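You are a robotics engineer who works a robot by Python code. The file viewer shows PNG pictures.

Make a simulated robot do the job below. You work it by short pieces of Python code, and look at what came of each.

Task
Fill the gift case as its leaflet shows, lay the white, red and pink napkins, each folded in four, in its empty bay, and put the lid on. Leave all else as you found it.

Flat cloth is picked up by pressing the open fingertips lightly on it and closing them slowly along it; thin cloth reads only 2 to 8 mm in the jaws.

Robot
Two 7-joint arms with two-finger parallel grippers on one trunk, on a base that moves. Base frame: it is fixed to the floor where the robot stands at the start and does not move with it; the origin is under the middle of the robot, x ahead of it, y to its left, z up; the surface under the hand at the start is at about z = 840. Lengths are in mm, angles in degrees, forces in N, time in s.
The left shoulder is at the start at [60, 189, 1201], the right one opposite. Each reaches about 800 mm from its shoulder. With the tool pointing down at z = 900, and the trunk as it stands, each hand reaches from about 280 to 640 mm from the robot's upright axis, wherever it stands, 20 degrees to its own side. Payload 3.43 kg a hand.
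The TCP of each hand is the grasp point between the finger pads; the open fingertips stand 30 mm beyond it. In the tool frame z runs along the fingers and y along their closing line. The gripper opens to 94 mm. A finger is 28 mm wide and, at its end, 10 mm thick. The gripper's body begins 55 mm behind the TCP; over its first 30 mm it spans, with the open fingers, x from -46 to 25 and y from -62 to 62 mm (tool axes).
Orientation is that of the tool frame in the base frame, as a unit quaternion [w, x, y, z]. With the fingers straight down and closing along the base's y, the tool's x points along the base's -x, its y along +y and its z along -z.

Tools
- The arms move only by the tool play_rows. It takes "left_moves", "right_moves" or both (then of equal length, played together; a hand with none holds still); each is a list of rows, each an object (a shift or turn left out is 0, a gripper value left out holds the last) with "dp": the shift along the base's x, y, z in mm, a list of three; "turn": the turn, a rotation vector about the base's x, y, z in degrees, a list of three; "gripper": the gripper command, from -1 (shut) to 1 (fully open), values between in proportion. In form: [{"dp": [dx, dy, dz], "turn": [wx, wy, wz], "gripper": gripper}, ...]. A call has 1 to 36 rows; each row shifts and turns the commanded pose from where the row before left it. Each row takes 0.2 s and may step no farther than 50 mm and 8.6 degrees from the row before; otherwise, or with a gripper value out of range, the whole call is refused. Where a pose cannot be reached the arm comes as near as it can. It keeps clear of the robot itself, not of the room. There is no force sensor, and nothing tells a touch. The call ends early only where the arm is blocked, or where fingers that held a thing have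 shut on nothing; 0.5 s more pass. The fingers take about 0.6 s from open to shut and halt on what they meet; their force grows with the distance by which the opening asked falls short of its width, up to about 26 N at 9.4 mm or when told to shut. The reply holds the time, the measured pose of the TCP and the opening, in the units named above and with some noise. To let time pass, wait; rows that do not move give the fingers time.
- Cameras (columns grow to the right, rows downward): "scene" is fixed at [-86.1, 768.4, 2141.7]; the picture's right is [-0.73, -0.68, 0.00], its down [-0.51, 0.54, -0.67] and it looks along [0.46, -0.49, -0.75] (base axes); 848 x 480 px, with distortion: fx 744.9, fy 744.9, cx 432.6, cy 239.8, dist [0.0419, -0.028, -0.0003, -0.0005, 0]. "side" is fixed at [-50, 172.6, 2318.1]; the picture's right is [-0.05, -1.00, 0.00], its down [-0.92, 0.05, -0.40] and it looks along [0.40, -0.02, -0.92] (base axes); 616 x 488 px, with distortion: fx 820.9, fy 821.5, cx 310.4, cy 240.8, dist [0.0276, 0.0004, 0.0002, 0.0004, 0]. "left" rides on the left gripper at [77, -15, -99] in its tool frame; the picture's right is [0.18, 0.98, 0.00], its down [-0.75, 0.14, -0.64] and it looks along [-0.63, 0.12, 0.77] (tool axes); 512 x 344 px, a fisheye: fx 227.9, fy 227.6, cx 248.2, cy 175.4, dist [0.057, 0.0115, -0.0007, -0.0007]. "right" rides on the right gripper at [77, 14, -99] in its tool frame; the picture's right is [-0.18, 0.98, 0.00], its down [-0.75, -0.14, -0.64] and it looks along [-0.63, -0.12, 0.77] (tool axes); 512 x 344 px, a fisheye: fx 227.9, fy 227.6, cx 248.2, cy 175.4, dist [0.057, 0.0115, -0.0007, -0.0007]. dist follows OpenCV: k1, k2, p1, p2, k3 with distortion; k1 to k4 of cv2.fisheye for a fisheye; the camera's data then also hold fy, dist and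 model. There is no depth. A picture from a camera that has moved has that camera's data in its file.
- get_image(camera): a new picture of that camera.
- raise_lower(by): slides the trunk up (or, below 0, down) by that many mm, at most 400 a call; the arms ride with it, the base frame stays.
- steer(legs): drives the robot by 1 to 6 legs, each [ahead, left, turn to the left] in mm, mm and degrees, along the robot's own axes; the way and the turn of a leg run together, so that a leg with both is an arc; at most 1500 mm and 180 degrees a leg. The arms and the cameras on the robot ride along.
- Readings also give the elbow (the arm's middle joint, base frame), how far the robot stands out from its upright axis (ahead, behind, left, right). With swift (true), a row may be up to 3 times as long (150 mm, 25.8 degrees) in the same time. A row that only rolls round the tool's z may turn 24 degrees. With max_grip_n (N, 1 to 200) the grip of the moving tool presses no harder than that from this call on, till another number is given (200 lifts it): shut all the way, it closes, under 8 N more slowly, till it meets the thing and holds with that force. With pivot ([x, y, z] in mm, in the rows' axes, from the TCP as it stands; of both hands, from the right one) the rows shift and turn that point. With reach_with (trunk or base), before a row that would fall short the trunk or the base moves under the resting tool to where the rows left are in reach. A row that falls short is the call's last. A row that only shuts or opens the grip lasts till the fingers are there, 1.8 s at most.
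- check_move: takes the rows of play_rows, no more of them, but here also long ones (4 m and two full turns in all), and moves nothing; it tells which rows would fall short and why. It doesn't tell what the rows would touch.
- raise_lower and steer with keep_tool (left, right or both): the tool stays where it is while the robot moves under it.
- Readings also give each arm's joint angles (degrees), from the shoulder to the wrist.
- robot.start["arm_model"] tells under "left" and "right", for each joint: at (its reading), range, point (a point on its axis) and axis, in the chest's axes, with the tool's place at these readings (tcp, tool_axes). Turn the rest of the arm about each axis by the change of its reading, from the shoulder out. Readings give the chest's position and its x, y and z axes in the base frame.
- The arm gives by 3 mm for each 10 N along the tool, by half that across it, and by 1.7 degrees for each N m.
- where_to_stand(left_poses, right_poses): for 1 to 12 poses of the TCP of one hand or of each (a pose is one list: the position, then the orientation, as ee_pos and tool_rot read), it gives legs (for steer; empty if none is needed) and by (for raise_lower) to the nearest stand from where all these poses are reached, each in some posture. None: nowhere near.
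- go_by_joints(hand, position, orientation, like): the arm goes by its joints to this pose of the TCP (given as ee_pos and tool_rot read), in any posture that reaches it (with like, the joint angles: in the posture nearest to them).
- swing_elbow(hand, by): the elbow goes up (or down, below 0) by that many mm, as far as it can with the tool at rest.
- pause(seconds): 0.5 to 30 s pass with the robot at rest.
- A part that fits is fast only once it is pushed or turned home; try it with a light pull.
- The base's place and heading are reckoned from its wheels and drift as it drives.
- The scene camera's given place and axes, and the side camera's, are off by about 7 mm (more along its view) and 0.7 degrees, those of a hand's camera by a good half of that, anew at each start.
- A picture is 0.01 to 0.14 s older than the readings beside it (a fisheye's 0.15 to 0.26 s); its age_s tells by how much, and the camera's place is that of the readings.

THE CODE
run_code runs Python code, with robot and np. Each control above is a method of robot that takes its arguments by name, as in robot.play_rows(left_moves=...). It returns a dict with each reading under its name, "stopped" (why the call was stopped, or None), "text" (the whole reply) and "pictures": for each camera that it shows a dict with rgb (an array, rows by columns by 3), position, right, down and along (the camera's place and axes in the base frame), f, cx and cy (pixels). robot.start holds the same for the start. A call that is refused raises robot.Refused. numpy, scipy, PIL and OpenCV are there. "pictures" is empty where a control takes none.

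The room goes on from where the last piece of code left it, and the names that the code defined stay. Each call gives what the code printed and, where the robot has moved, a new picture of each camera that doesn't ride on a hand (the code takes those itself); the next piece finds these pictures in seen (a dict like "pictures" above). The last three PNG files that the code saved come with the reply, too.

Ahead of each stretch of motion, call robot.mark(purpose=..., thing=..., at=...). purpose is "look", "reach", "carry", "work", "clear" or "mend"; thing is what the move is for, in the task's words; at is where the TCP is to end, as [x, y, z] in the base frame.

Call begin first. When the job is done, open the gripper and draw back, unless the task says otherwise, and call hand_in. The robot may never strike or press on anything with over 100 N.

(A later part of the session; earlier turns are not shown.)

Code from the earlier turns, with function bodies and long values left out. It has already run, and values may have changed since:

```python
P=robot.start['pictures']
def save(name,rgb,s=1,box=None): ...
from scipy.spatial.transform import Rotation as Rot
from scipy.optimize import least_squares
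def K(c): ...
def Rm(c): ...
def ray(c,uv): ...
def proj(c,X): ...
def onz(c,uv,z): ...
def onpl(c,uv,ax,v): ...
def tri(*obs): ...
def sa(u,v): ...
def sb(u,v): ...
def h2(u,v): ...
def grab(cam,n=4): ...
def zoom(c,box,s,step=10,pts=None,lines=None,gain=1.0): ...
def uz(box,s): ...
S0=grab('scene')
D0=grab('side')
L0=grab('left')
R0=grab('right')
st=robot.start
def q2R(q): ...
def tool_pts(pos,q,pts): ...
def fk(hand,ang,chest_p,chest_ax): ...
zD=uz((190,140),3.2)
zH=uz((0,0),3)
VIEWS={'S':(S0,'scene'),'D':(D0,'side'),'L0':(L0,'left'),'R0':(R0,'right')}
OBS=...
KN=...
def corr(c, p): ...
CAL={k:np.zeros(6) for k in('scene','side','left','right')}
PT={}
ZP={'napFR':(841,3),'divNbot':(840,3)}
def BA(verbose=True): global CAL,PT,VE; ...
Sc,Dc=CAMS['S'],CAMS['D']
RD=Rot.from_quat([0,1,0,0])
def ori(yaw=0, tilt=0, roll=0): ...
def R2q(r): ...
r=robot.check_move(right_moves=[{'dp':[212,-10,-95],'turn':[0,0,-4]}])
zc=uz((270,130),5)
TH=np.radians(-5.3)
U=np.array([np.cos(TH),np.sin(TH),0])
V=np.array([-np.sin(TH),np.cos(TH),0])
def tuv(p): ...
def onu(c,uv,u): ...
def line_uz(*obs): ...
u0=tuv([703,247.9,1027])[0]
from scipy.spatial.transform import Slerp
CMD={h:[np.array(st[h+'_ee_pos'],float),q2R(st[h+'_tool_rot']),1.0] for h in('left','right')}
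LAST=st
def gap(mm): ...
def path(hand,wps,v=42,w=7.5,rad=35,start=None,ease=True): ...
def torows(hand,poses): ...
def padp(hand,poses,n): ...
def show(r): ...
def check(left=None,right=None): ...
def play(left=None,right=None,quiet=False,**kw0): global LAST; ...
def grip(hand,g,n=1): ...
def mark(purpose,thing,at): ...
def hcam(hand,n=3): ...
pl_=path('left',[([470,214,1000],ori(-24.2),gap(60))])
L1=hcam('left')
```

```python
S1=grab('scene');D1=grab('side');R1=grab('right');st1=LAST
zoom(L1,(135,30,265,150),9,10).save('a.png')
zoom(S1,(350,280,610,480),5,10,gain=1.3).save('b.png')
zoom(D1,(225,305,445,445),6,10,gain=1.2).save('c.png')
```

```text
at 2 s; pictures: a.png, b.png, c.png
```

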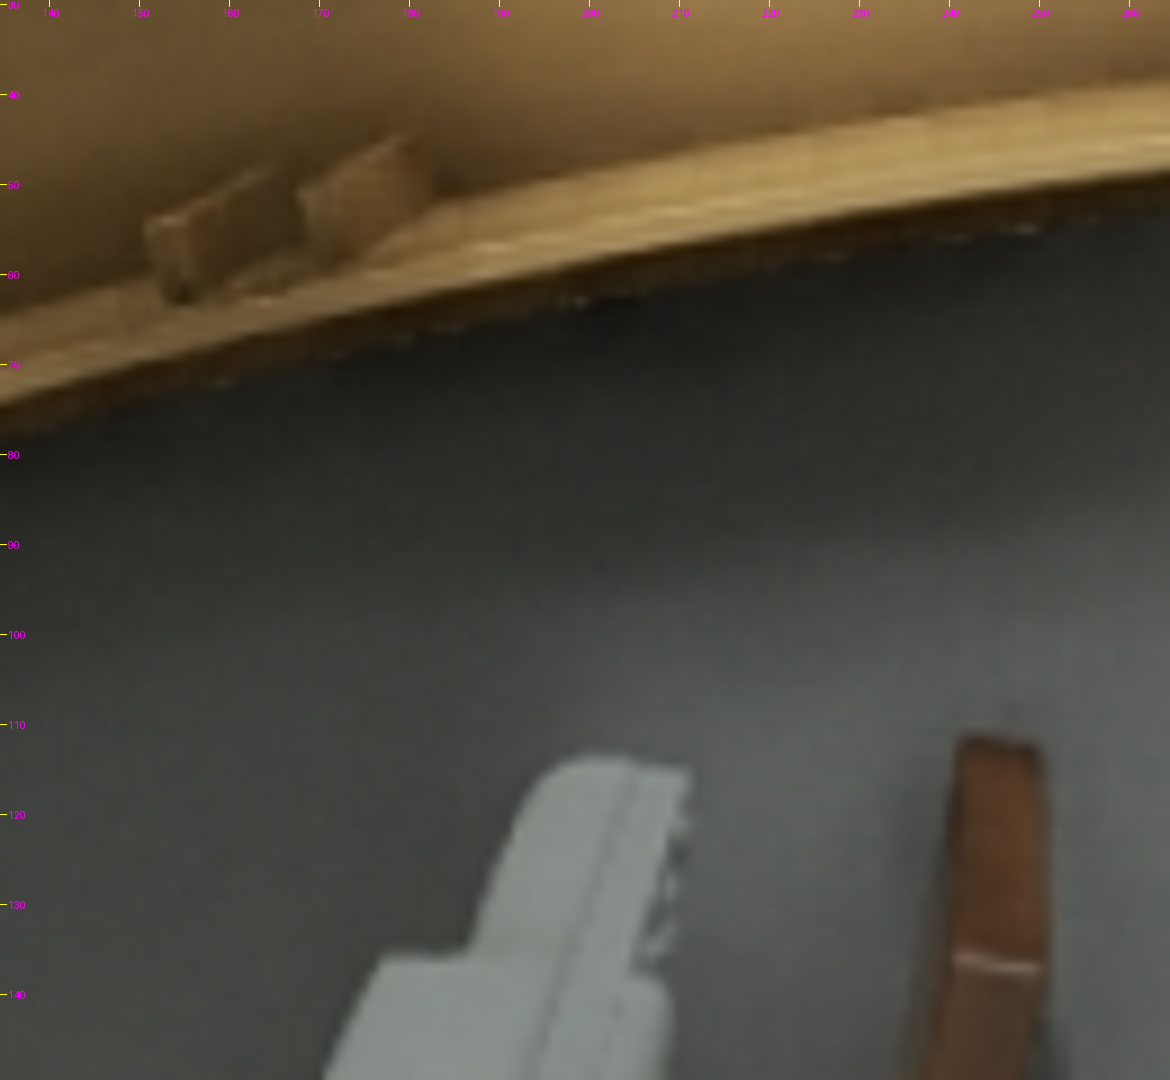

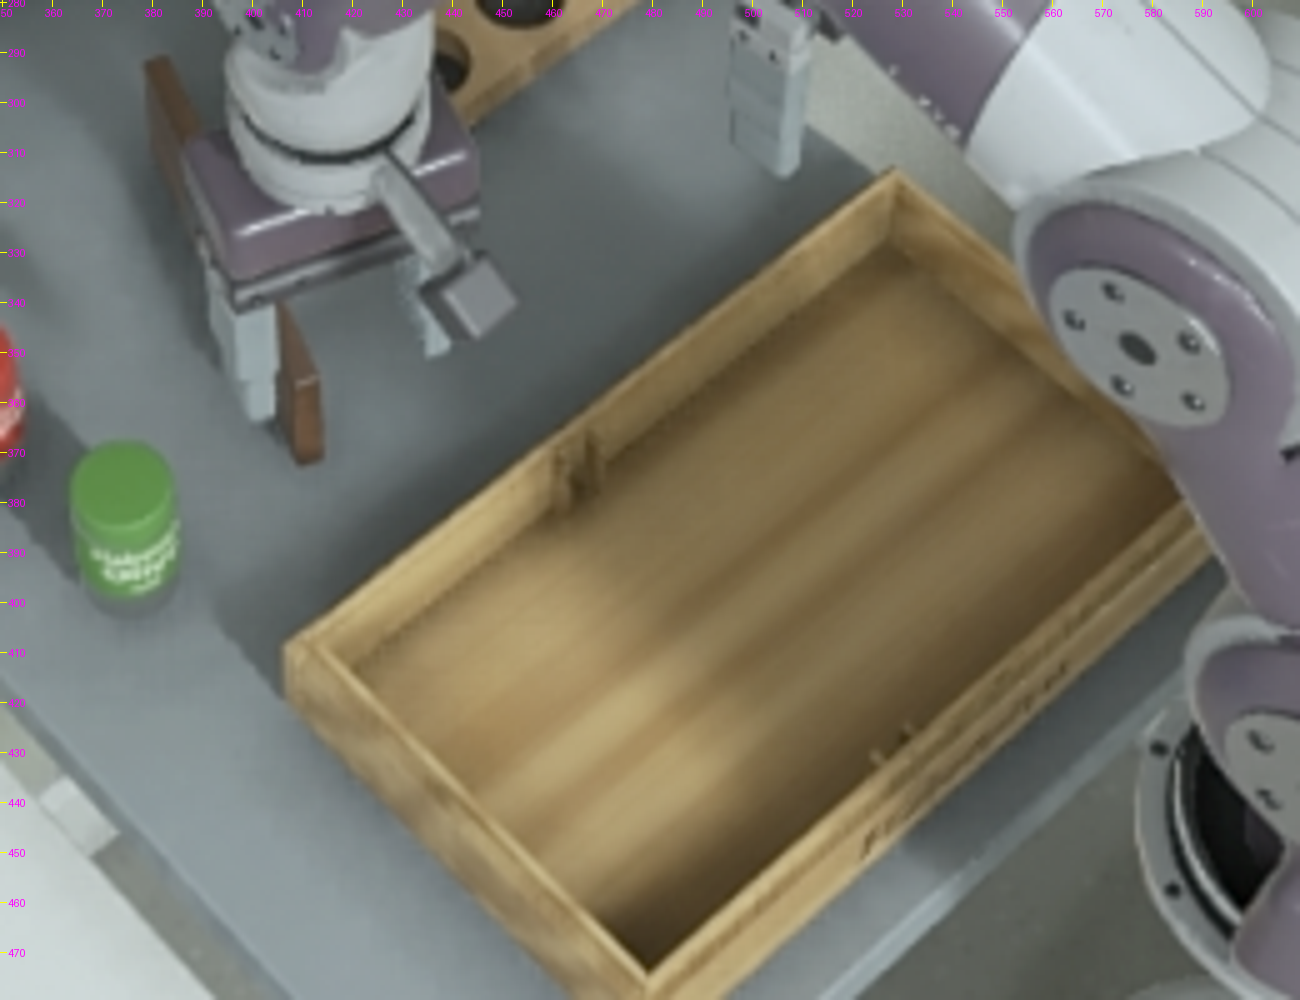

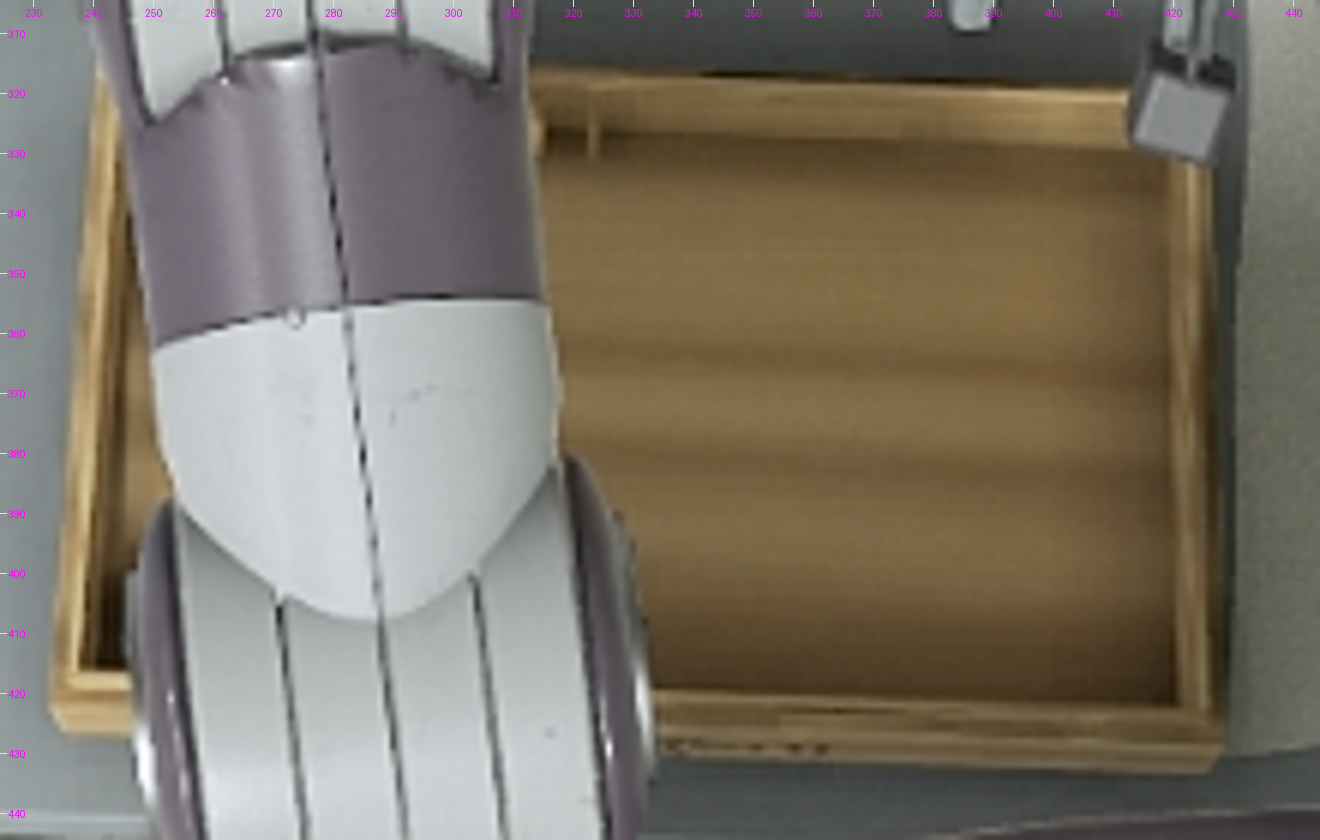

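```python
z1=uz((135,30),9);z2=uz((350,280),5);z3=uz((225,305),6);z4=uz((370,45),14);z5=uz((30,75),9);z6=uz((400,350),8)
VIEWS['L1']=(L1,'left')
OBS.pop('caseFL')
OBS.update({
'cNL':{'S':z2(651,975),'D':z3(80,672)},
'cFR':{'S':z2(895,180),'R0':zH(668,254),'L1':zH(103,318)},
'cFL':{'S':z2(325,645),'D':zD(177,568),'L0':z5(972,450),'L1':zH(938,120)},
'ribFR':{'R0':z4(497,325),'L1':z1(165,218),'D':(323.3,324.6),'L0':z5(118,205)},
'ribFL':{'R0':z4(692,350),'L1':z1(312,186),'D':(313.9,324.5),'L0':z5(198,213)},
'ribNL':{'D':(310.5,414.4),'S':z6(998,645)},'ribNR':{'D':(320.5,414.6),'S':z6(1043,612)},
'napFL':{'R0':zH(664,444),'L1':zH(232,461)},
'redR':{'D':zD(1036,286),'L1':zH(96,662)},
'pinkBR':{'S':zc(1245,82),'L1':zH(52,905)},
})
OBS['divNtop'].update({'L1':z1(998,964),'S':z2(307,379)});OBS['divNbot'].update({'L1':z1(999,739),'S':z2(311,463)})
OBS['greenL'].update({'L1':zH(1003,413),'S':z2(122,484)})
OBS['yelN']['L1']=zH(30,685);OBS['yelF']['L1']=zH(137,761);OBS['greenR']['L1']=zH(201,738)
OBS['trayNR']={'L1':zH(236,579),'R0':zH(608,590)}
OBS['hNR']={'L1':zH(295,613),'R0':zH(677,621)}
ZP['napFL']=(841,3)
p1=tool_pts(st1['left_ee_pos'],st1['left_tool_rot'],[[10,35,30],[10,-35,30]])
KN+= [('S',z2(262,420),p1[0],None,None),('S',z2(440,354),p1[1],None,None),('S',z2(784,177),tool_pts(st['right_ee_pos'],st['right_tool_rot'],[[11,54,30]])[0],None,None)]
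def toolcam(h):
    c=dict(L0 if h=='left' else R0);s=st
    r=q2R(s[h+'_tool_rot']).inv()
    sg=-1 if h=='left' else 1
    c['position']=r.apply(np.array(P[h]['position'])-s[h+'_ee_pos'])
    for k in('right','down','along'): c[k]=r.apply(P[h][k])
    return c
TC={h:toolcam(h) for h in('left','right')}
for h in TC: print({k:np.round(TC[h][k],3).tolist() for k in('position','right','down','along')})
TIPS=[('left',zH(554,337),1,-47),('left',zH(994,412),1,47),('left',zH(950,508),-1,47),('left',z1(692,768),1,-30.1),('left',zH(922,398),1,30.1),('left',zH(884,497),-1,30.1),
('right',zH(510,402),1,-47),('right',zH(546,492),-1,-47),('right',zH(943,327),1,47),('right',zH(945,440),-1,47)]
for h,uv,sx,y in TIPS: print(h,y,onz(TC[h],uv,30))
CAMS=BA()
```

```text
{'position': [77.247, -14.312, -99.594], 'right': [0.185, 0.983, -0.001], 'down': [-0.754, 0.141, -0.642], 'along': [-0.631, 0.119, 0.767]}
{'position': [75.971, 14.352, -98.8], 'right': [-0.184, 0.983, -0.0], 'down': [-0.754, -0.141, -0.641], 'along': [-0.63, -0.118, 0.767]}
left -47 [ 14.1 -43.   30. ]
left 47 [14.4 54.4 30. ]
left 47 [-13.8  54.2  30. ]
left -30.1 [ 14.7 -25.7  30. ]
left 30.1 [14.2 36.7 30. ]
left 30.1 [-13.7  36.7  30. ]
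right -47 [ 15.4 -50.   30. ]
right -47 [ -9.9 -50.7  30. ]
right 47 [15.5 44.1 30. ]
right 47 [-12.5  43.8  30. ]
 res S cFL [-1.5 -0.8]
 res L0 divFtop [-0.8 -1.1]
 res R0 trayNL [ 1.  -0.9]
 res L1 greenL [-0.2  1.4]
 res L1 cFR [-0.2  1.6]
 res L1 pinkBR [-1.6 -1.1]
 known S [-2.  -1.4]
 known D [-0.9 -0.3]
 known D [-2.4 -0. ]
 known S [ 0.5 -1.9]
 known S [1.4 1.3]
 known D [-0.1  3.2]
 known S [1.7 0. ]
 known D [0.1 0.2]
 known S [0.6 0.3]
 known S [ 2.1 -0. ]
 known S [-0.4 -3.6]
 known S [-1.5 -3.1]
 known S [-0.1  0.8]
cost 43.040793279799324 [33.9 45.2 49.1]
scene [5.37, -6.42, -7.81, 0.14, 0.05, 0.75]
side [-0.97, 5.67, 4.5, -0.03, -0.33, 0.68]
left [-3.76, -2.19, -0.3, 0.15, 0.14, 0.1]
right [0.88, 1.8, -1.36, -0.35, -0.06, 0.2]
L0 [-0.66, -0.66, -0.03, 0.04, 0.0, 0.0]
R0 [0.4, 0.81, -0.43, -0.23, -0.04, 0.14]
L1 [-0.76, -0.28, -0.07, 0.06, 0.09, 0.07]
trayFL [690.5  48.3 856.1]
trayFR [ 676.9 -129.4  852.5]
trayNL [570.5  59.  856.2]
hFL [658.3  21.  857.5]
hFM [653.9 -37.3 856.8]
hFR [649.4 -95.1 855.9]
hNL [597.7  25.8 854.6]
hNM [592.3 -32.1 854.7]
pegL [626.3  -6.1 889.1]
pegR [622.  -64.1 888.2]
redL [605.  287.1 909.9]
greenL [516.3 286.1 910.9]
yelN [ 568.4 -354.8  906.6]
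yelF [ 667.  -323.4  905.7]
greenR [ 637.8 -201.9  907.2]
divNtop [499.7 200.5 902.4]
divNbot [500.2 200.5 841.1]
divFtop [659.5 127.6 902.7]
napFR [ 458.7 -347.1  841.4]
shorts [265.4 450.8 811.6]
knob [ 642.5 -237.6 1315.7]
leafBL [ 600.4  334.4 1251.5]
leafBR [ 567.3  -52.9 1243.4]
cNL [242.7 294.8 897.2]
cFR [393.9 -41.8 886.7]
cFL [421.7 277.6 893.5]
ribFR [400.7 136.5 884.3]
ribFL [402.2 153.2 885.1]
ribNL [240.1 169.8 886.9]
ribNR [239.9 152.4 879. ]
napFL [489.7 -72.2 841.3]
redR [ 557.4 -229.9  906.7]
pinkBR [ 644.7 -306.9 1037. ]
trayNR [ 555.3 -117.1  856.9]
hNR [585.4 -90.1 857.3]
at 2 s; pictures: none, as the robot has not moved
```

```python
TC['left']['position']=np.array([77,-14.5,-99.]);TC['right']['position']=np.array([77,14.4,-99.])
def BA(verbose=True,thr=1.3,showpts=True):
    global CAL,PT,VE
    names=[n for n in OBS if len(OBS[n])>=2];hv=[v for v in VIEWS if VIEWS[v][1] in('left','right')]
    X0=[PT.get(n,tri(*[(VIEWS[v][0],uv) for v,uv in OBS[n].items()])[0]) for n in names]
    x0=np.r_[np.concatenate([CAL[k] for k in('scene','side','left','right')]),[34,45,49],np.zeros(6*len(hv)),np.ravel(X0)]
    def un(x):
        cal=dict(zip(('scene','side','left','right'),x[:24].reshape(4,6)));off=x[24:27];ve=dict(zip(hv,x[27:27+6*len(hv)].reshape(-1,6)));X=dict(zip(names,x[27+6*len(hv):].reshape(-1,3)))
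        cams={}
        for v,(c,k) in VIEWS.items():
            c=corr(c,cal[k])
            if v in ve:
                c['position']=c['position']+ve[v][:3];M=Rot.from_rotvec(np.radians(ve[v][3:])).apply(Rm(c));c['right'],c['down'],c['along']=M
            cams[v]=c
        return cal,off,ve,X,cams
    def f(x,rep=False):
        cal,off,ve,X,cams=un(x);r=[]
        for v in VIEWS:
            ns=[n for n in names if v in OBS[n]]
            if not ns: continue
            e=np.atleast_2d(proj(cams[v],[X[n] for n in ns]))-np.array([OBS[n][v] for n in ns])
            r+=list(e.ravel()/(0.5 if v in'SD' else 0.8))
            if rep:
                for n,ee in zip(ns,e):
                    if np.hypot(*ee)>thr: print(' res',v,n,ee)
        for v,uv,Xk,ax,k in KN:
            e=proj(cams[v],Xk+(ax*off[k] if ax is not None else 0))-uv; r+=list(e/2.5)
        for h in('left','right'):
            T=[t for t in TIPS if t[0]==h];e=proj(corr(TC[h],cal[h]),[[14*t[2],t[3],30] for t in T])-np.array([t[1] for t in T]);r+=list(e.ravel()/0.8)
            if rep: print(' tips',h,e.ravel())
        for k in cal: r+=list(cal[k]/(np.array([5,5,8,.5,.5,.5]) if k[0]=='s' else np.array([3,3,3.5,.35,.35,.35])))
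        for v in ve: r+=list(ve[v]/np.array([2,2,2,.25,.25,.25]))
        for n,(z,s) in ZP.items():
            if n in X: r.append((X[n][2]-z)/s)
        return np.array(r)
    s=least_squares(f,x0,loss='soft_l1',f_scale=2.0)
    cal,off,ve,X,cams=un(s.x);CAL=cal;PT=X;VE=ve
    if verbose:
        f(s.x,True);print('cost',s.cost,off)
        for k in cal: print(k,np.round(cal[k],2).tolist())
        for k in ve: print(k,np.round(ve[k],2).tolist())
        if showpts:
            for n in X: print(n,X[n],'uv',tuv(X[n])[:2])
    return cams
CAMS=BA()
```

```text
res S cFL [-1.6 -1. ]
 res L1 cFR [-0.3  1.4]
 res L1 pinkBR [-1.4 -1. ]
 tips left [ 0.2 -0.4 -0.4 -0.3 -0.4  0.5  0.4  0.4  0.  -0.5 -0.3  0.7]
 tips right [-0.4 -0.5  1.9  2.1 -0.4 -0.3 -0.  -0.5]
cost 52.202408447563535 [33.7 45.2 48.8]
scene [4.3, -5.08, -5.13, 0.19, 0.06, 0.69]
side [-0.7, 4.89, 7.15, -0.03, -0.31, 0.62]
left [-5.4, -1.01, 3.33, 0.08, 0.07, 0.12]
right [3.62, 0.18, 1.24, -0.56, -0.02, 0.0]
L0 [-1.81, -0.86, -0.66, -0.02, 0.1, 0.03]
R0 [0.57, -1.56, 1.5, -0.05, -0.26, -0.36]
L1 [-1.69, 0.81, 0.03, 0.13, 0.07, 0.09]
trayFL [692.   47.6 854.4] uv [684.6 111.3]
trayFR [ 678.5 -130.1  851.1] uv [687.6 -66.8]
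trayNL [571.7  58.1 855.5] uv [563.9 110.7]
hFL [659.8  20.3 856. ] uv [655.1  81.1]
hFM [655.5 -38.  855.3] uv [656.2  22.7]
hFR [651.  -95.8 854.5] uv [657.  -35.2]
hNL [598.8  25.2 853.6] uv [593.9  80.4]
hNM [593.5 -32.7 853.7] uv [594.   22.3]
pegL [628.   -6.9 887.3] uv [625.9  51.1]
pegR [623.5 -64.8 886.8] uv [626.8  -7. ]
redL [606.3 286.4 908. ] uv [577.3 341.1]
greenL [517.8 285.2 908.8] uv [489.2 331.8]
yelN [ 570.1 -355.2  905.9] uv [ 600.4 -301. ]
yelF [ 668.5 -323.8  904.8] uv [ 695.6 -260.6]
greenR [ 639.3 -202.5  906.1] uv [ 655.3 -142.6]
divNtop [501.1 199.6 900.7] uv [480.5 245. ]
divNbot [501.6 199.5 839.8] uv [481. 245.]
divFtop [660.9 127.  901.2] uv [646.3 187.5]
napFR [ 460.1 -347.   841.1] uv [ 490.2 -303. ]
shorts [267.4 450.2 806.7] uv [224.7 472.9]
knob [ 644.4 -238.  1314. ] uv [ 663.6 -177.4]
leafBL [ 602.1  333.9 1249. ] uv [568.7 388.1]
leafBR [ 569.2  -53.5 1241.5] uv [571.7  -0.7]
cNL [244.2 293.7 895.2] uv [216. 315.]
cFR [395.3 -41.7 886. ] uv [397.4  -5. ]
cFL [423.4 276.6 891.8] uv [396.  314.5]
ribFR [402.3 135.6 882.7] uv [388.  172.2]
ribFL [403.8 152.2 883.6] uv [388.  188.9]
ribNL [241.7 168.7 885. ] uv [225.1 190.3]
ribNR [241.5 151.3 877.2] uv [226.5 173. ]
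napFL [491.  -72.1 840.9] uv [495.5 -26.5]
redR [ 559.  -230.6  905.5] uv [ 577.9 -177.9]
pinkBR [ 646.6 -307.2 1035.8] uv [ 672.3 -246.1]
trayNR [ 556.6 -117.1  856.2] uv [565.  -65.1]
hNR [586.6 -90.2 856.6] uv [592.4 -35.6]
at 2 s; pictures: none, as the robot has not moved
```

```python
pl_=path('left',[([548,178.5,940],ori(-24.4),gap(44)),([571.9,167.5,893],None,gap(36))],v=36)
print(check(pl_))
mark('reach','divider',[571.9,167.5,893])
play(pl_+[(pl_[-1][0],pl_[-1][1],gap(36))]*0)
play(grip('left',-1))
L2=hcam('left');zoom(L2,(0,0,512,344),3,20).save('a.png')
```

```text
every row is in reach
left [570.9 166.7 893.6] err [-1.  -0.8  0.6] [-0.1 -0.1  0.2] gap 35.0 J [-2.5, 63.3, 11.2, 64.1, 0.1, 41.2, -21.8] elb [364.1, 174.9, 1281.0]
right [411.2 -22.9 986.5] err [ 0.4 -0.3  0.2] [-0.   0.1  0. ] gap 94.1 J [-25.4, 31.6, 17.6, 102.2, 0.0, 28.6, 25.2] elb [264.0, -92.0, 1413.0]
t 4.3 chest [2.9, 0.6, 1200.2] stopped None
left [571.  166.9 894.4] err [-0.9 -0.6  1.4] [-0.1  0.   0.2] gap 15.8 J [-2.5, 63.3, 11.2, 64.1, 0.1, 41.3, -21.9] elb [363.9, 176.0, 1280.9]
right [411.2 -22.9 986.5] err [ 0.4 -0.3  0.2] [-0.   0.1  0. ] gap 94.1 J [-25.4, 31.6, 17.6, 102.2, 0.0, 28.6, 25.2] elb [264.0, -92.0, 1413.0]
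t 4.9 chest [2.9, 0.5, 1200.2] stopped None
at 5 s; pictures: scene, side, a.png
```

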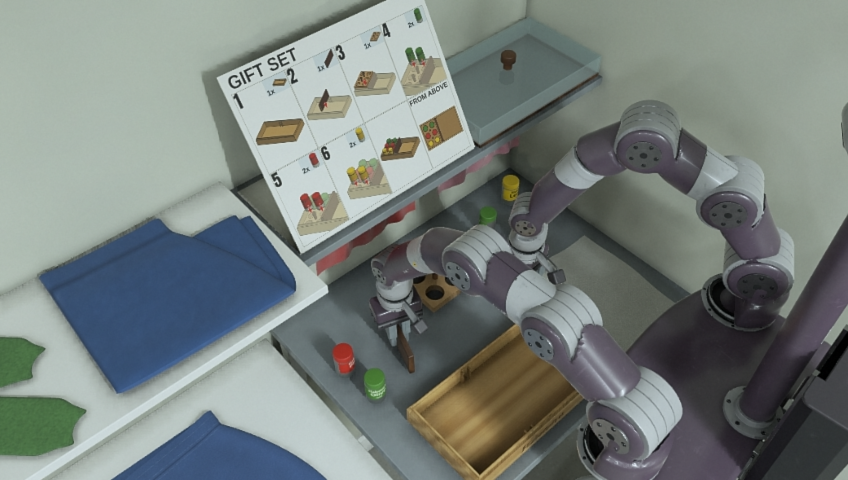

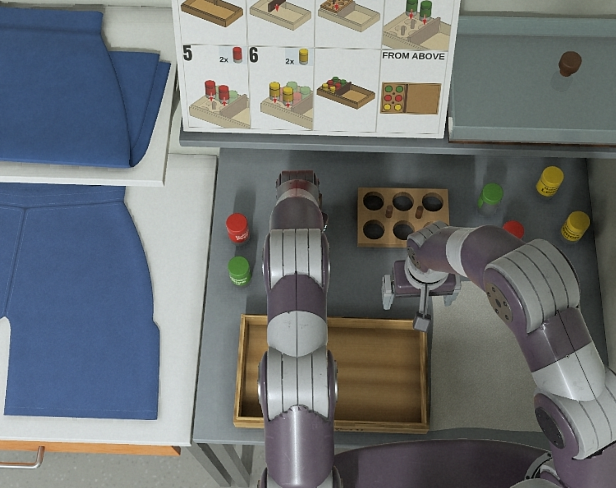

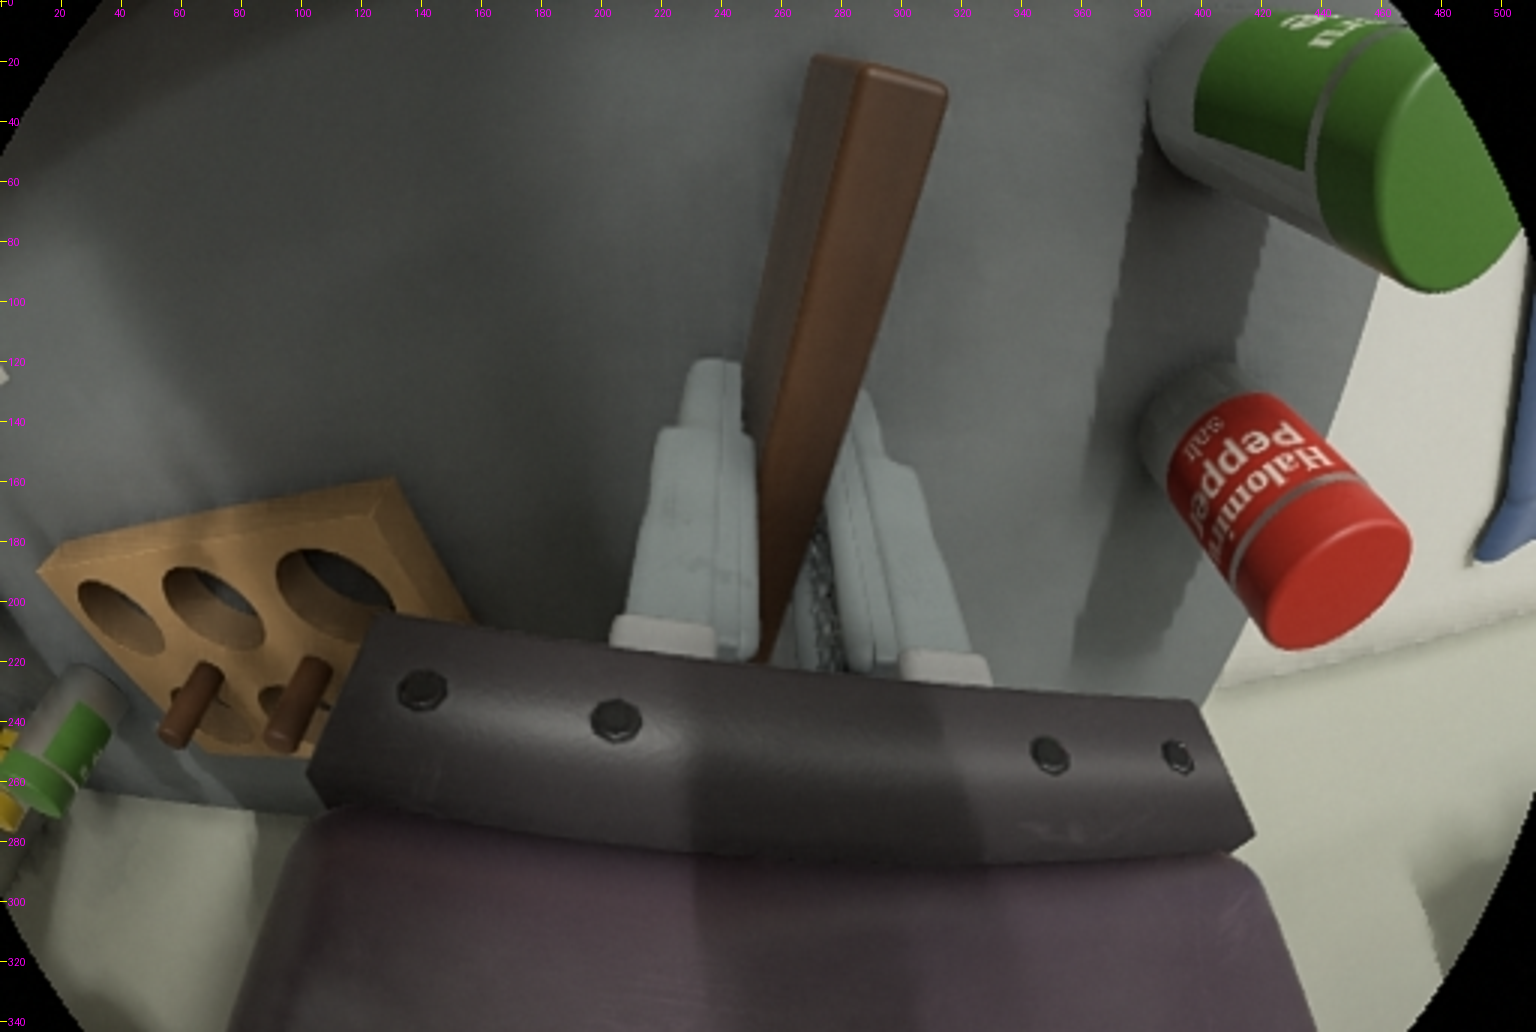

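```python
r=robot.get_image(camera='left');print(r['text'],r['taken'])
L2=hcam('left');zoom(L2,(200,0,350,230),5,10).save('a.png')
def cc(c,h): return corr(c,CAL[h])
TL=corr(TC['left'],CAL['left']);TR=corr(TC['right'],CAL['right'])
```

```text
taken
at 5 s; pictures: a.png
```

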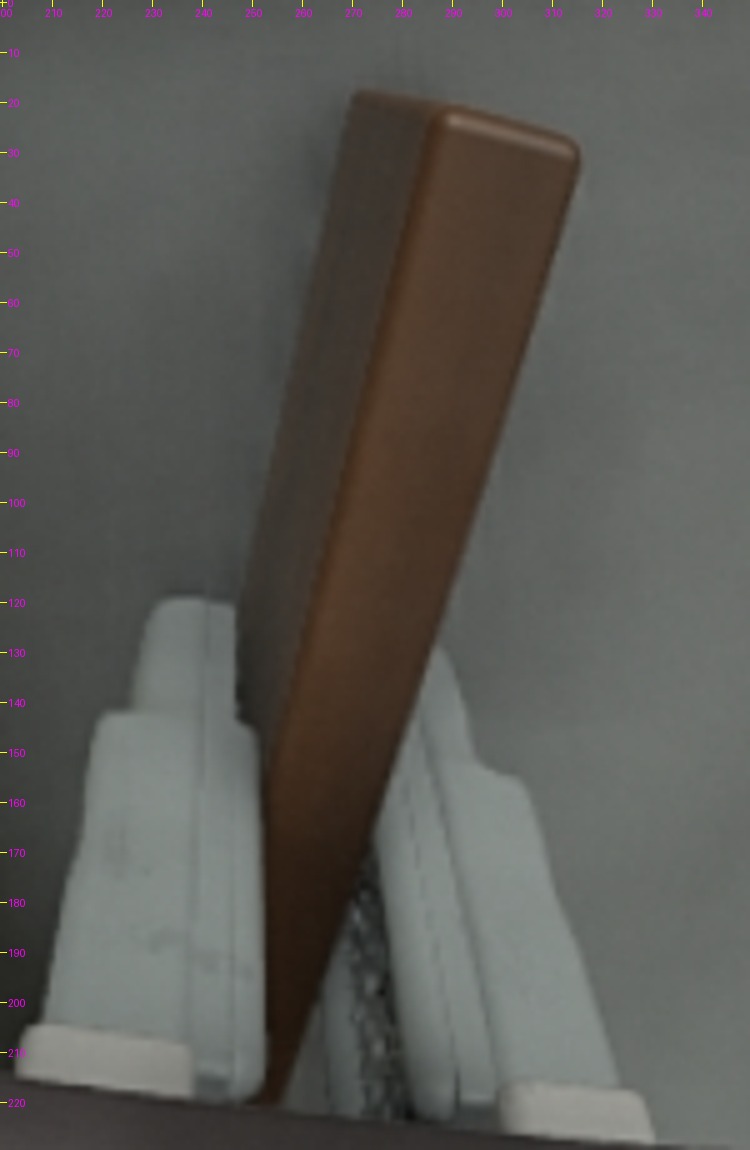

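```python
z7=uz((200,0),5)
a=onz(TL,z7(437,103),-7);b=onz(TL,z7(584,140),-7);c_=onz(TL,z7(354,88),54);print(a,b,c_,onz(TL,z7(281,1100),-7),onz(TL,z7(300,700),-7))
def uv2(u,v,z): return U*u+V*v+np.array([0,0,z])
xe=(a[0]+b[0])/2; off=88-xe  # divider centre ahead of the TCP
print(off)
tgt=uv2(306.5-off,181,960)+[1.7,0,0]
pl_=path('left',[([555,174,958],ori(-22)),([440,165,972],ori(-12)),(tgt,ori(-5.6))],v=40)
print(check(pl_))
mark('carry','divider',tgt-[0,0,60])
play(pl_)
L3=hcam('left');R3=hcam('right');st3=LAST
zoom(L3,(0,0,512,344),3,20).save('a.png');zoom(R3,(300,0,512,150),6,10).save('b.png')
```

```text
[74.9 -5.4 -7. ] [75.1  5.7 -7. ] [74.6 -5.8 54. ] [-31.9   5.3  -7. ] [23.6 -4.6 -7. ]
13.005256496745517
every row is in reach
left [309.8 152.4 961.6] err [-0.9 -0.7  1.6] [-0.  -0.2 -0.1] gap 15.8 J [-8.5, 14.6, 34.6, 123.8, -0.3, 6.8, 3.1] elb [241.1, 162.0, 1432.0]
right [411.4 -23.  986.3] err [ 0.6 -0.4  0. ] [-0.   0.1  0. ] gap 94.1 J [-25.3, 31.8, 17.5, 102.0, 0.1, 28.8, 25.1] elb [265.2, -92.0, 1412.8]
t 7.2 chest [1.7, 0.6, 1200.0] stopped None
at 7 s; pictures: scene, side, a.png, b.png
```

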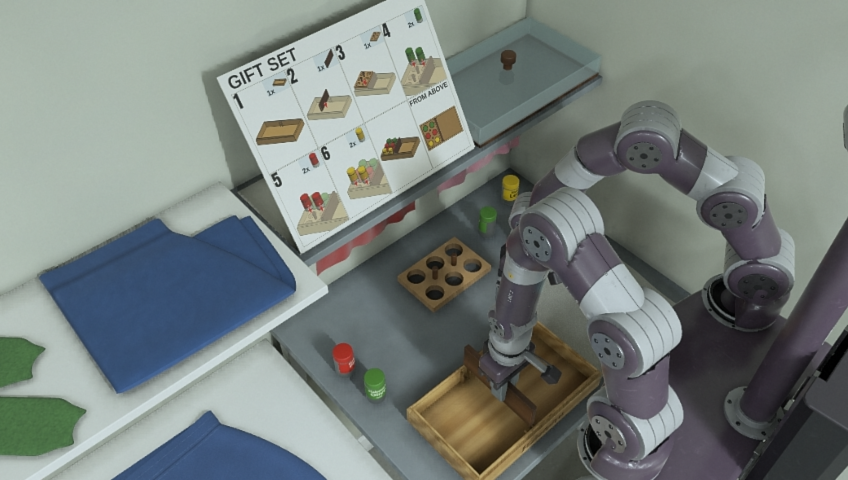

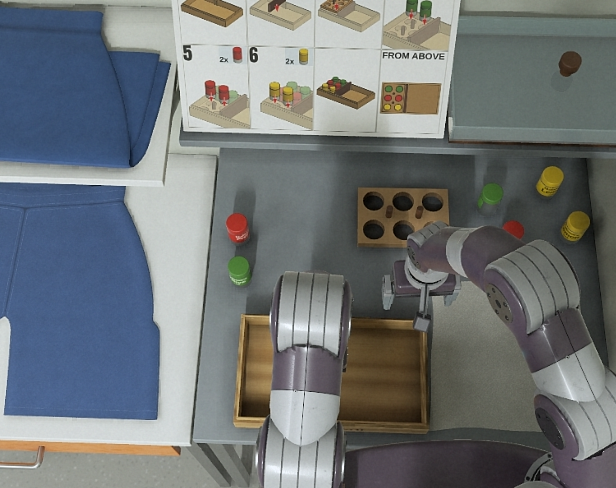

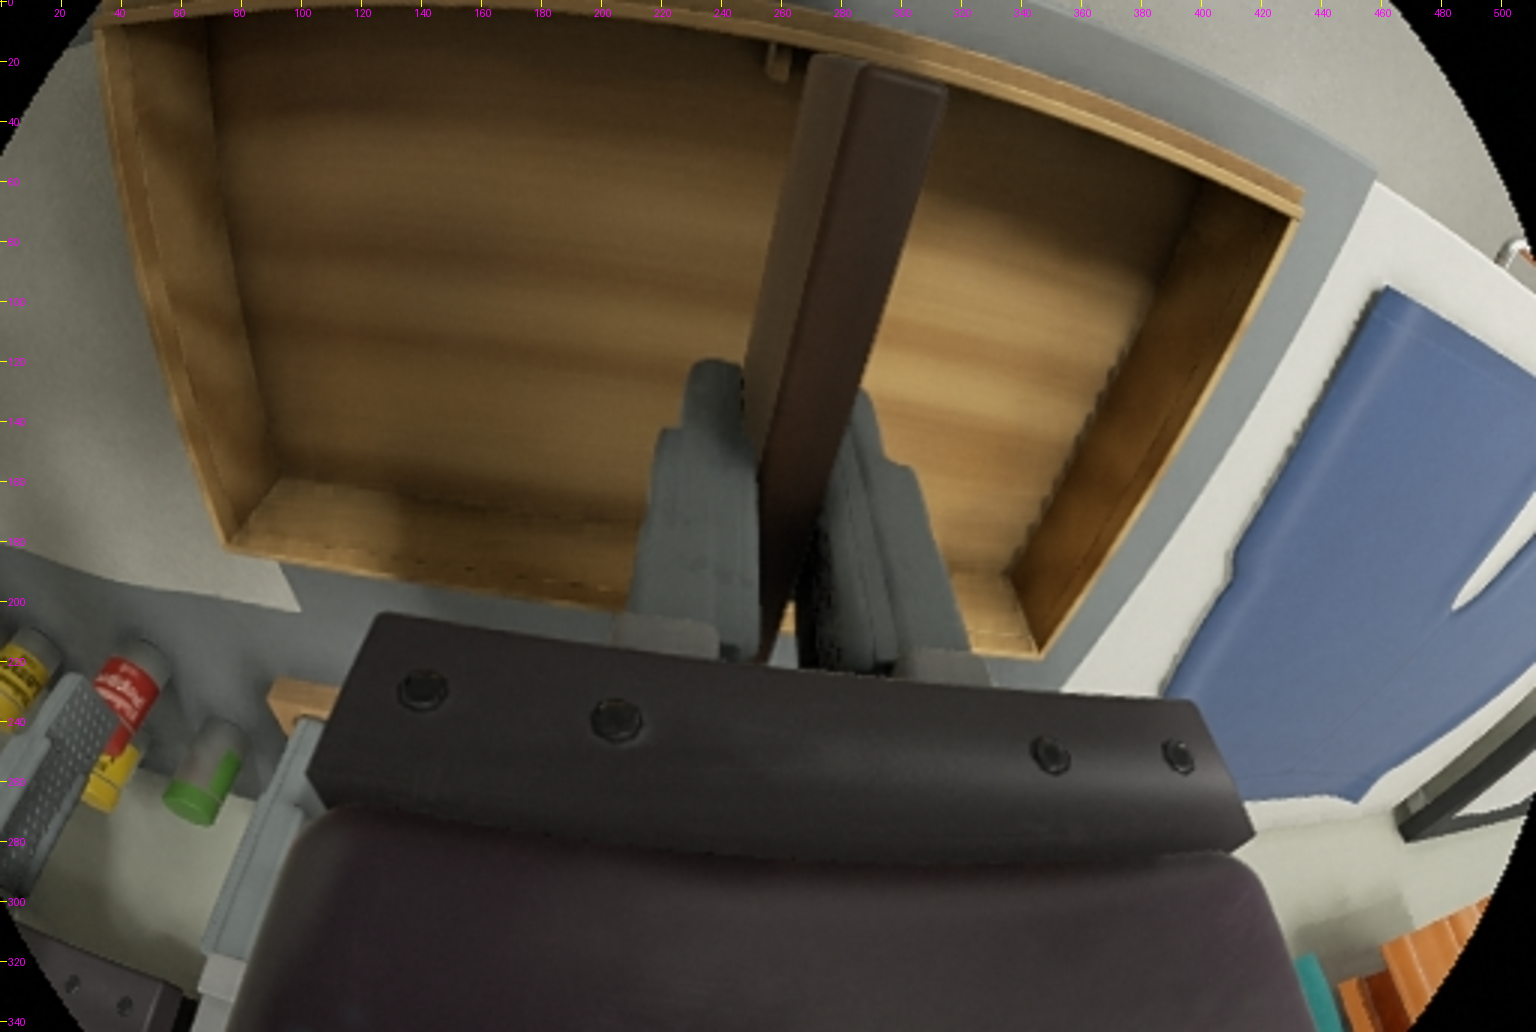

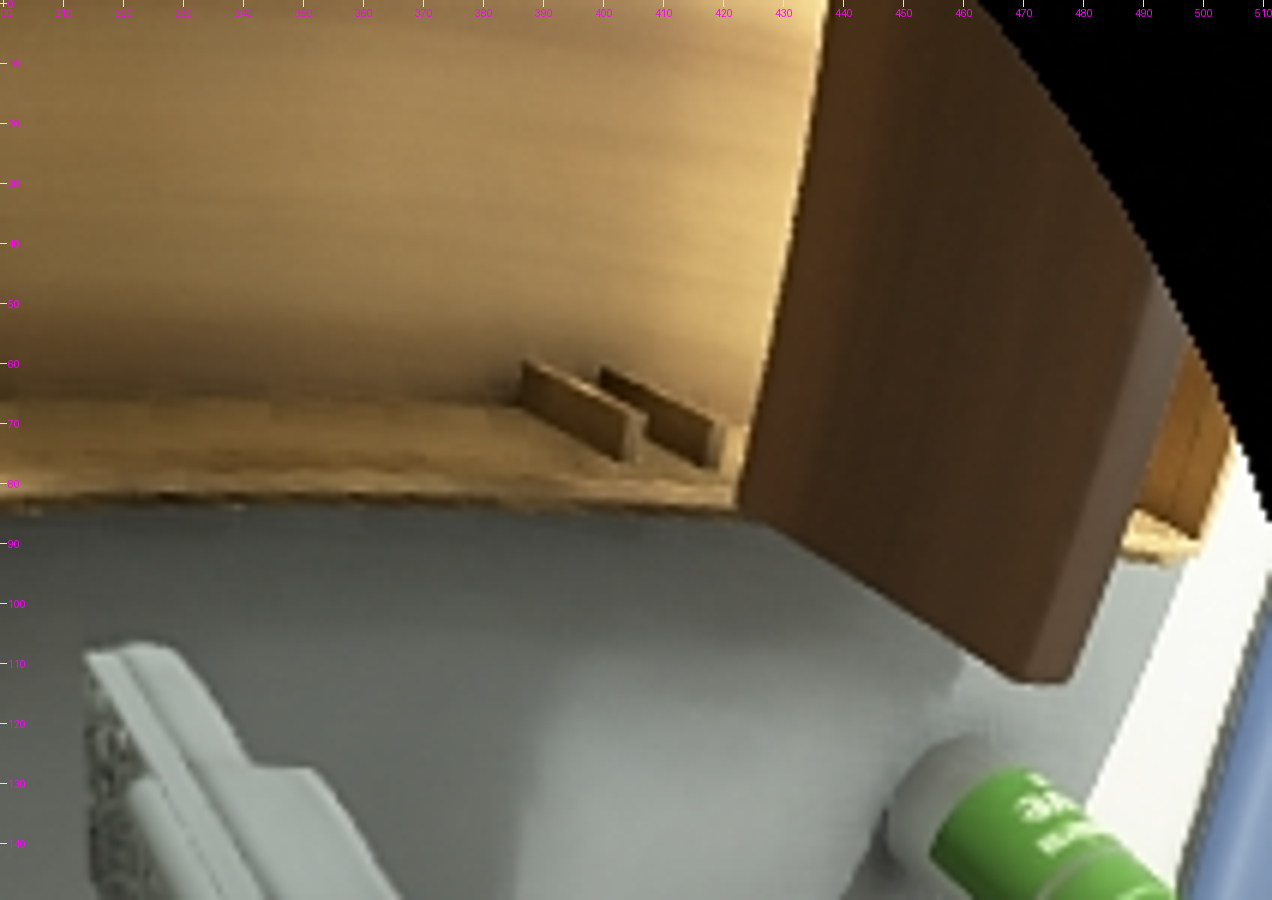

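```python
zoom(L3,(230,0,330,60),12,5,gain=1.4).save('a.png')
print('tip',onz(TL,z7(236,603),30))
VIEWS['L3']=(L3,'left')
OBS['cNL']['L3']=zH(1293,214);OBS['cFL']['L3']=zH(1039,651);OBS['cFR']['L3']=zH(233,541);OBS['napFL']['L3']=zH(300,611)
OBS['cNR']={'L3':zH(105,28),'D':z3(1176,707)};OBS['ribNR']['L3']=zH(777,79);OBS['shorts']['L3']=zH(1388,286)
OBS['greenR']['L3']=zH(189,806)
CAMS=BA(showpts=False)
for n in('cNL','cFL','cFR','cNR','ribFL','ribFR','ribNL','ribNR'): print(n,tuv(PT[n]))
c=CAMS['L3']
print('div near bottom right edge',tuv(onz(c,zH(812,54),907.5)))
z8=uz((300,0),6);cr=CAMS['R0']
for uv,z in(((738,512),907.5),((1022,683),968.5),((1068,682),968.5)): print(tuv(onz(cr,z8(*uv),z)))
o,d=ray(cr,z8(738,512));o2,d2=ray(cr,z8(1022,683))
for v in (173,175,177): 
    print(v,tuv(o+d*(v-o@V)/(d@V)),tuv(o2+d2*(v-o2@V)/(d2@V)))
print('wall at ribs',tuv(onz(cr,z4(490,447),PT['ribFR'][2])))
```

```text
tip [14.3 -8.8 30. ]
 res S cFL [-1.5 -1. ]
 res L1 cFR [-1.   1.7]
 res L1 pinkBR [-1.4 -0.9]
 tips left [ 0.2 -0.4 -0.4 -0.2 -0.4  0.6  0.4  0.4  0.  -0.5 -0.3  0.7]
 tips right [-0.4 -0.5  1.9  2.  -0.3 -0.3 -0.  -0.5]
cost 57.424627585763275 [33.1 44.5 48.1]
scene [4.24, -5.21, -4.89, 0.21, 0.06, 0.65]
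side [-0.55, 4.25, 7.57, -0.04, -0.3, 0.58]
left [-5.32, -1.2, 3.32, 0.01, 0.05, 0.09]
right [3.65, 0.16, 1.24, -0.57, -0.02, -0.01]
L0 [-1.57, -1.47, -0.71, -0.03, 0.11, 0.03]
R0 [0.88, -1.94, 1.7, -0.07, -0.28, -0.36]
L1 [-1.3, 0.26, 0.55, 0.15, 0.16, 0.1]
L3 [-1.67, 2.02, -1.13, 0.03, -0.09, 0.03]
cNL [216.8 314.1 893.9]
cFL [396.1 314.  892.6]
cFR [397.6  -5.1 888. ]
cNR [216.7   1.  896.1]
ribFL [388.4 188.3 883.8]
ribFR [388.4 171.6 883. ]
ribNL [225.5 189.6 885.2]
ribNR [226.3 172.8 879. ]
div near bottom right edge [218.4 177.2 907.5]
[396.4 177.3 907.5]
[394.1 177.4 968.5]
[393.6 186.  968.5]
173 [394.7 173.  912.5] [392.4 173.  971.8]
175 [395.5 175.  910.2] [393.2 175.  970.3]
177 [396.3 177.  907.9] [393.9 177.  968.8]
wall at ribs [396.9 172.9 883. ]
at 7 s; pictures: a.png
```

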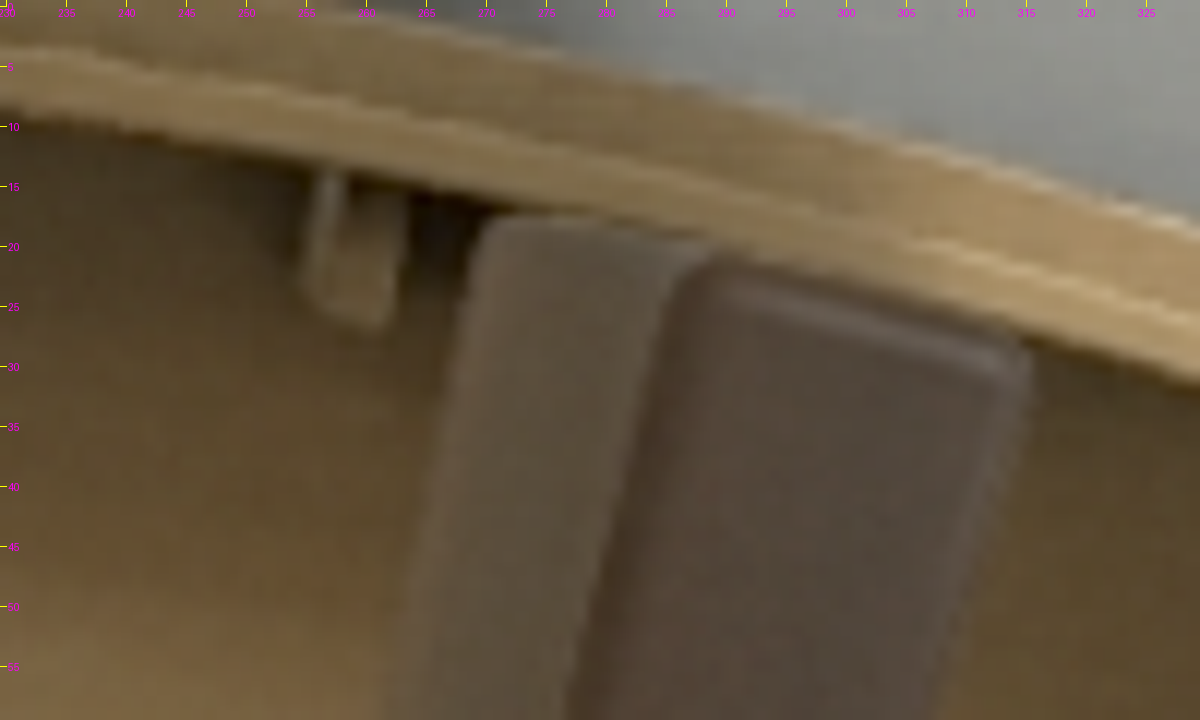

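```python
def zon(c,uv,xy):
    o,d=ray(c,uv);t=((np.array(xy[:2])-o[:2])@d[:2])/(d[:2]@d[:2]);return o+d*t
print('floor',zon(CAMS['L3'],zH(280,478),PT['cFR']),zon(CAMS['L3'],zH(1005,572),PT['cFL']),zon(CAMS['R0'],z4(245,208),PT['ribFR']))
p=CMD['left'][0]-1.2*V
mark('carry','divider',p*[1,1,0]+[0,0,901])
play(path('left',[(p-[0,0,8],),(p-[0,0,36],)],v=12,rad=3))
L4=hcam('left');R4=hcam('right')
zoom(L4,(200,0,380,120),6,10,gain=1.4).save('a.png');zoom(R4,(340,20,512,130),7,10).save('b.png')
```

```text
floor [394.8 -42.3 848.8] [424.  275.2 846.3] [403.1 134.7 847.2]
left [309.4 151.  925.6] err [-1.1 -0.9  1.6] [-0.  -0.2 -0. ] gap 15.8 J [-8.8, 20.5, 38.5, 119.8, -1.3, 0.8, 4.5] elb [267.1, 157.0, 1401.0]
right [411.3 -22.9 986.3] err [ 0.5 -0.3  0. ] [-0.   0.1  0. ] gap 94.1 J [-25.3, 31.7, 17.5, 102.1, 0.0, 28.7, 25.1] elb [265.2, -92.0, 1412.8]
t 8.4 chest [2.0, 0.7, 1200.0] stopped None
at 8 s; pictures: scene, side, a.png, b.png
```

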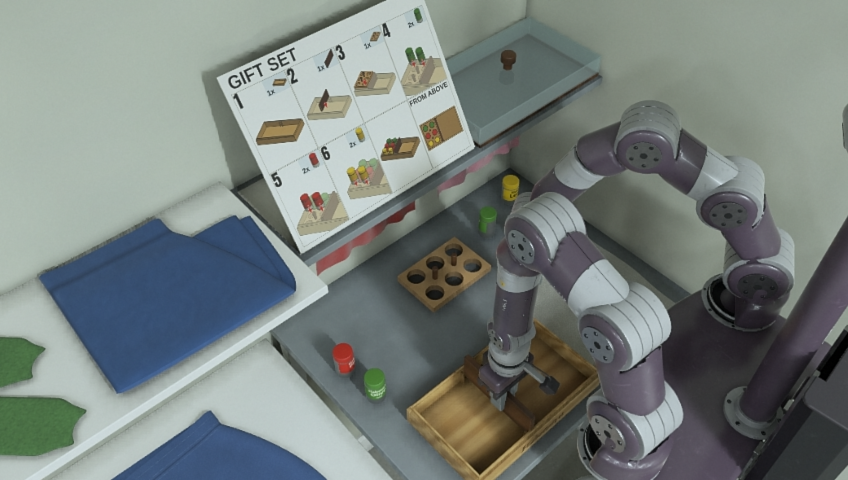

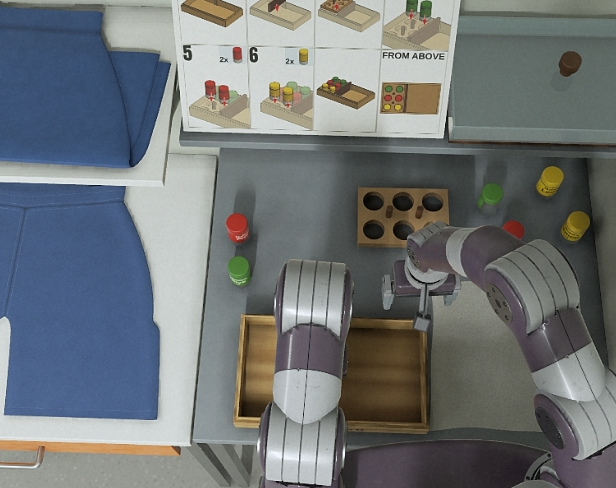

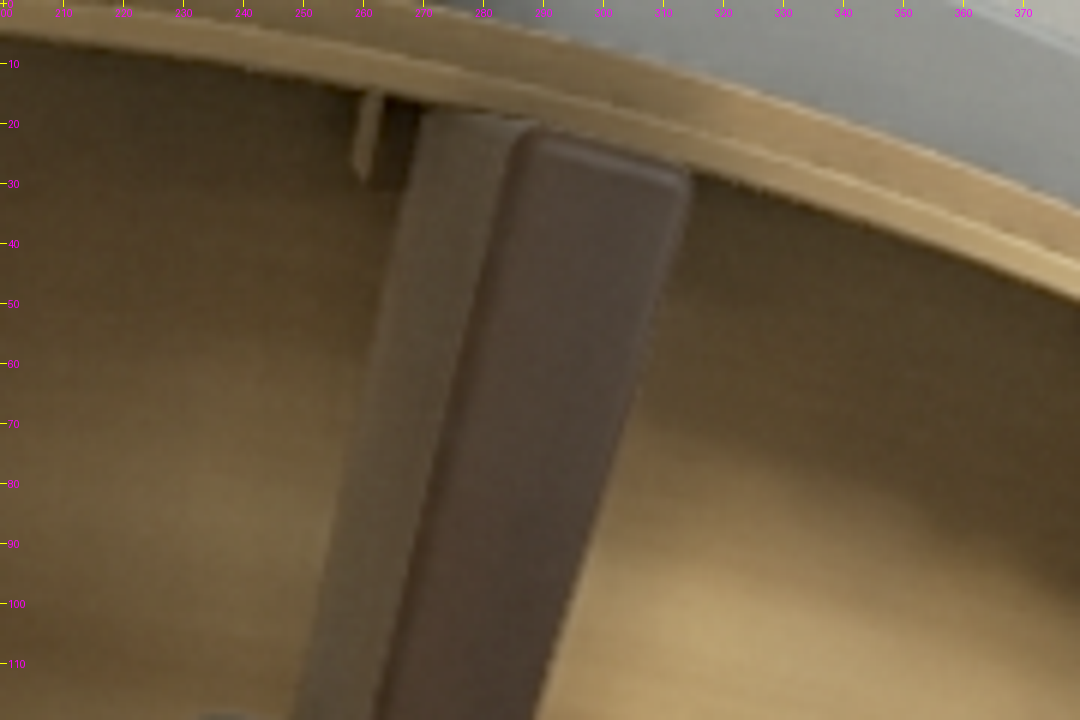

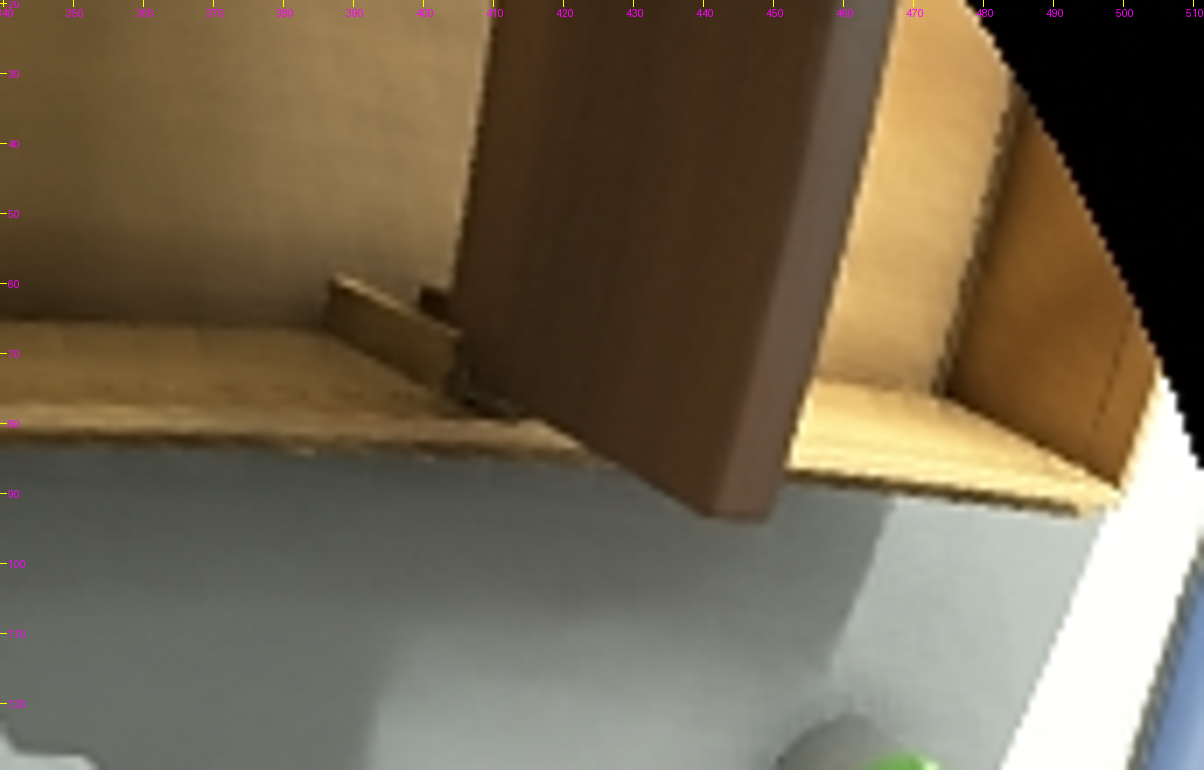

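```python
p=CMD['left'][0].copy();p[2]=898.5
play(path('left',[(p,)],v=13))
L4=hcam('left');R4=hcam('right')
zoom(L4,(200,0,380,120),6,10,gain=1.4).save('a.png');zoom(R4,(340,20,512,130),7,10).save('b.png')
```

```text
left [310.  151.  902.4] err [-0.5 -0.9  3.9] [-0.  -0.1 -0.1] gap 15.8 J [-8.7, 27.2, 37.3, 118.5, 1.0, -3.1, 2.0] elb [288.0, 154.2, 1379.9]
right [410.3 -23.3 986.5] err [-0.5 -0.7  0.2] [-0.   0.1  0. ] gap 94.1 J [-25.3, 31.0, 19.2, 101.0, 0.0, 28.8, 25.1] elb [263.9, -91.9, 1412.9]
t 9.4 chest [1.3, 0.0, 1201.0] stopped None
at 9 s; pictures: scene, side, a.png, b.png
```

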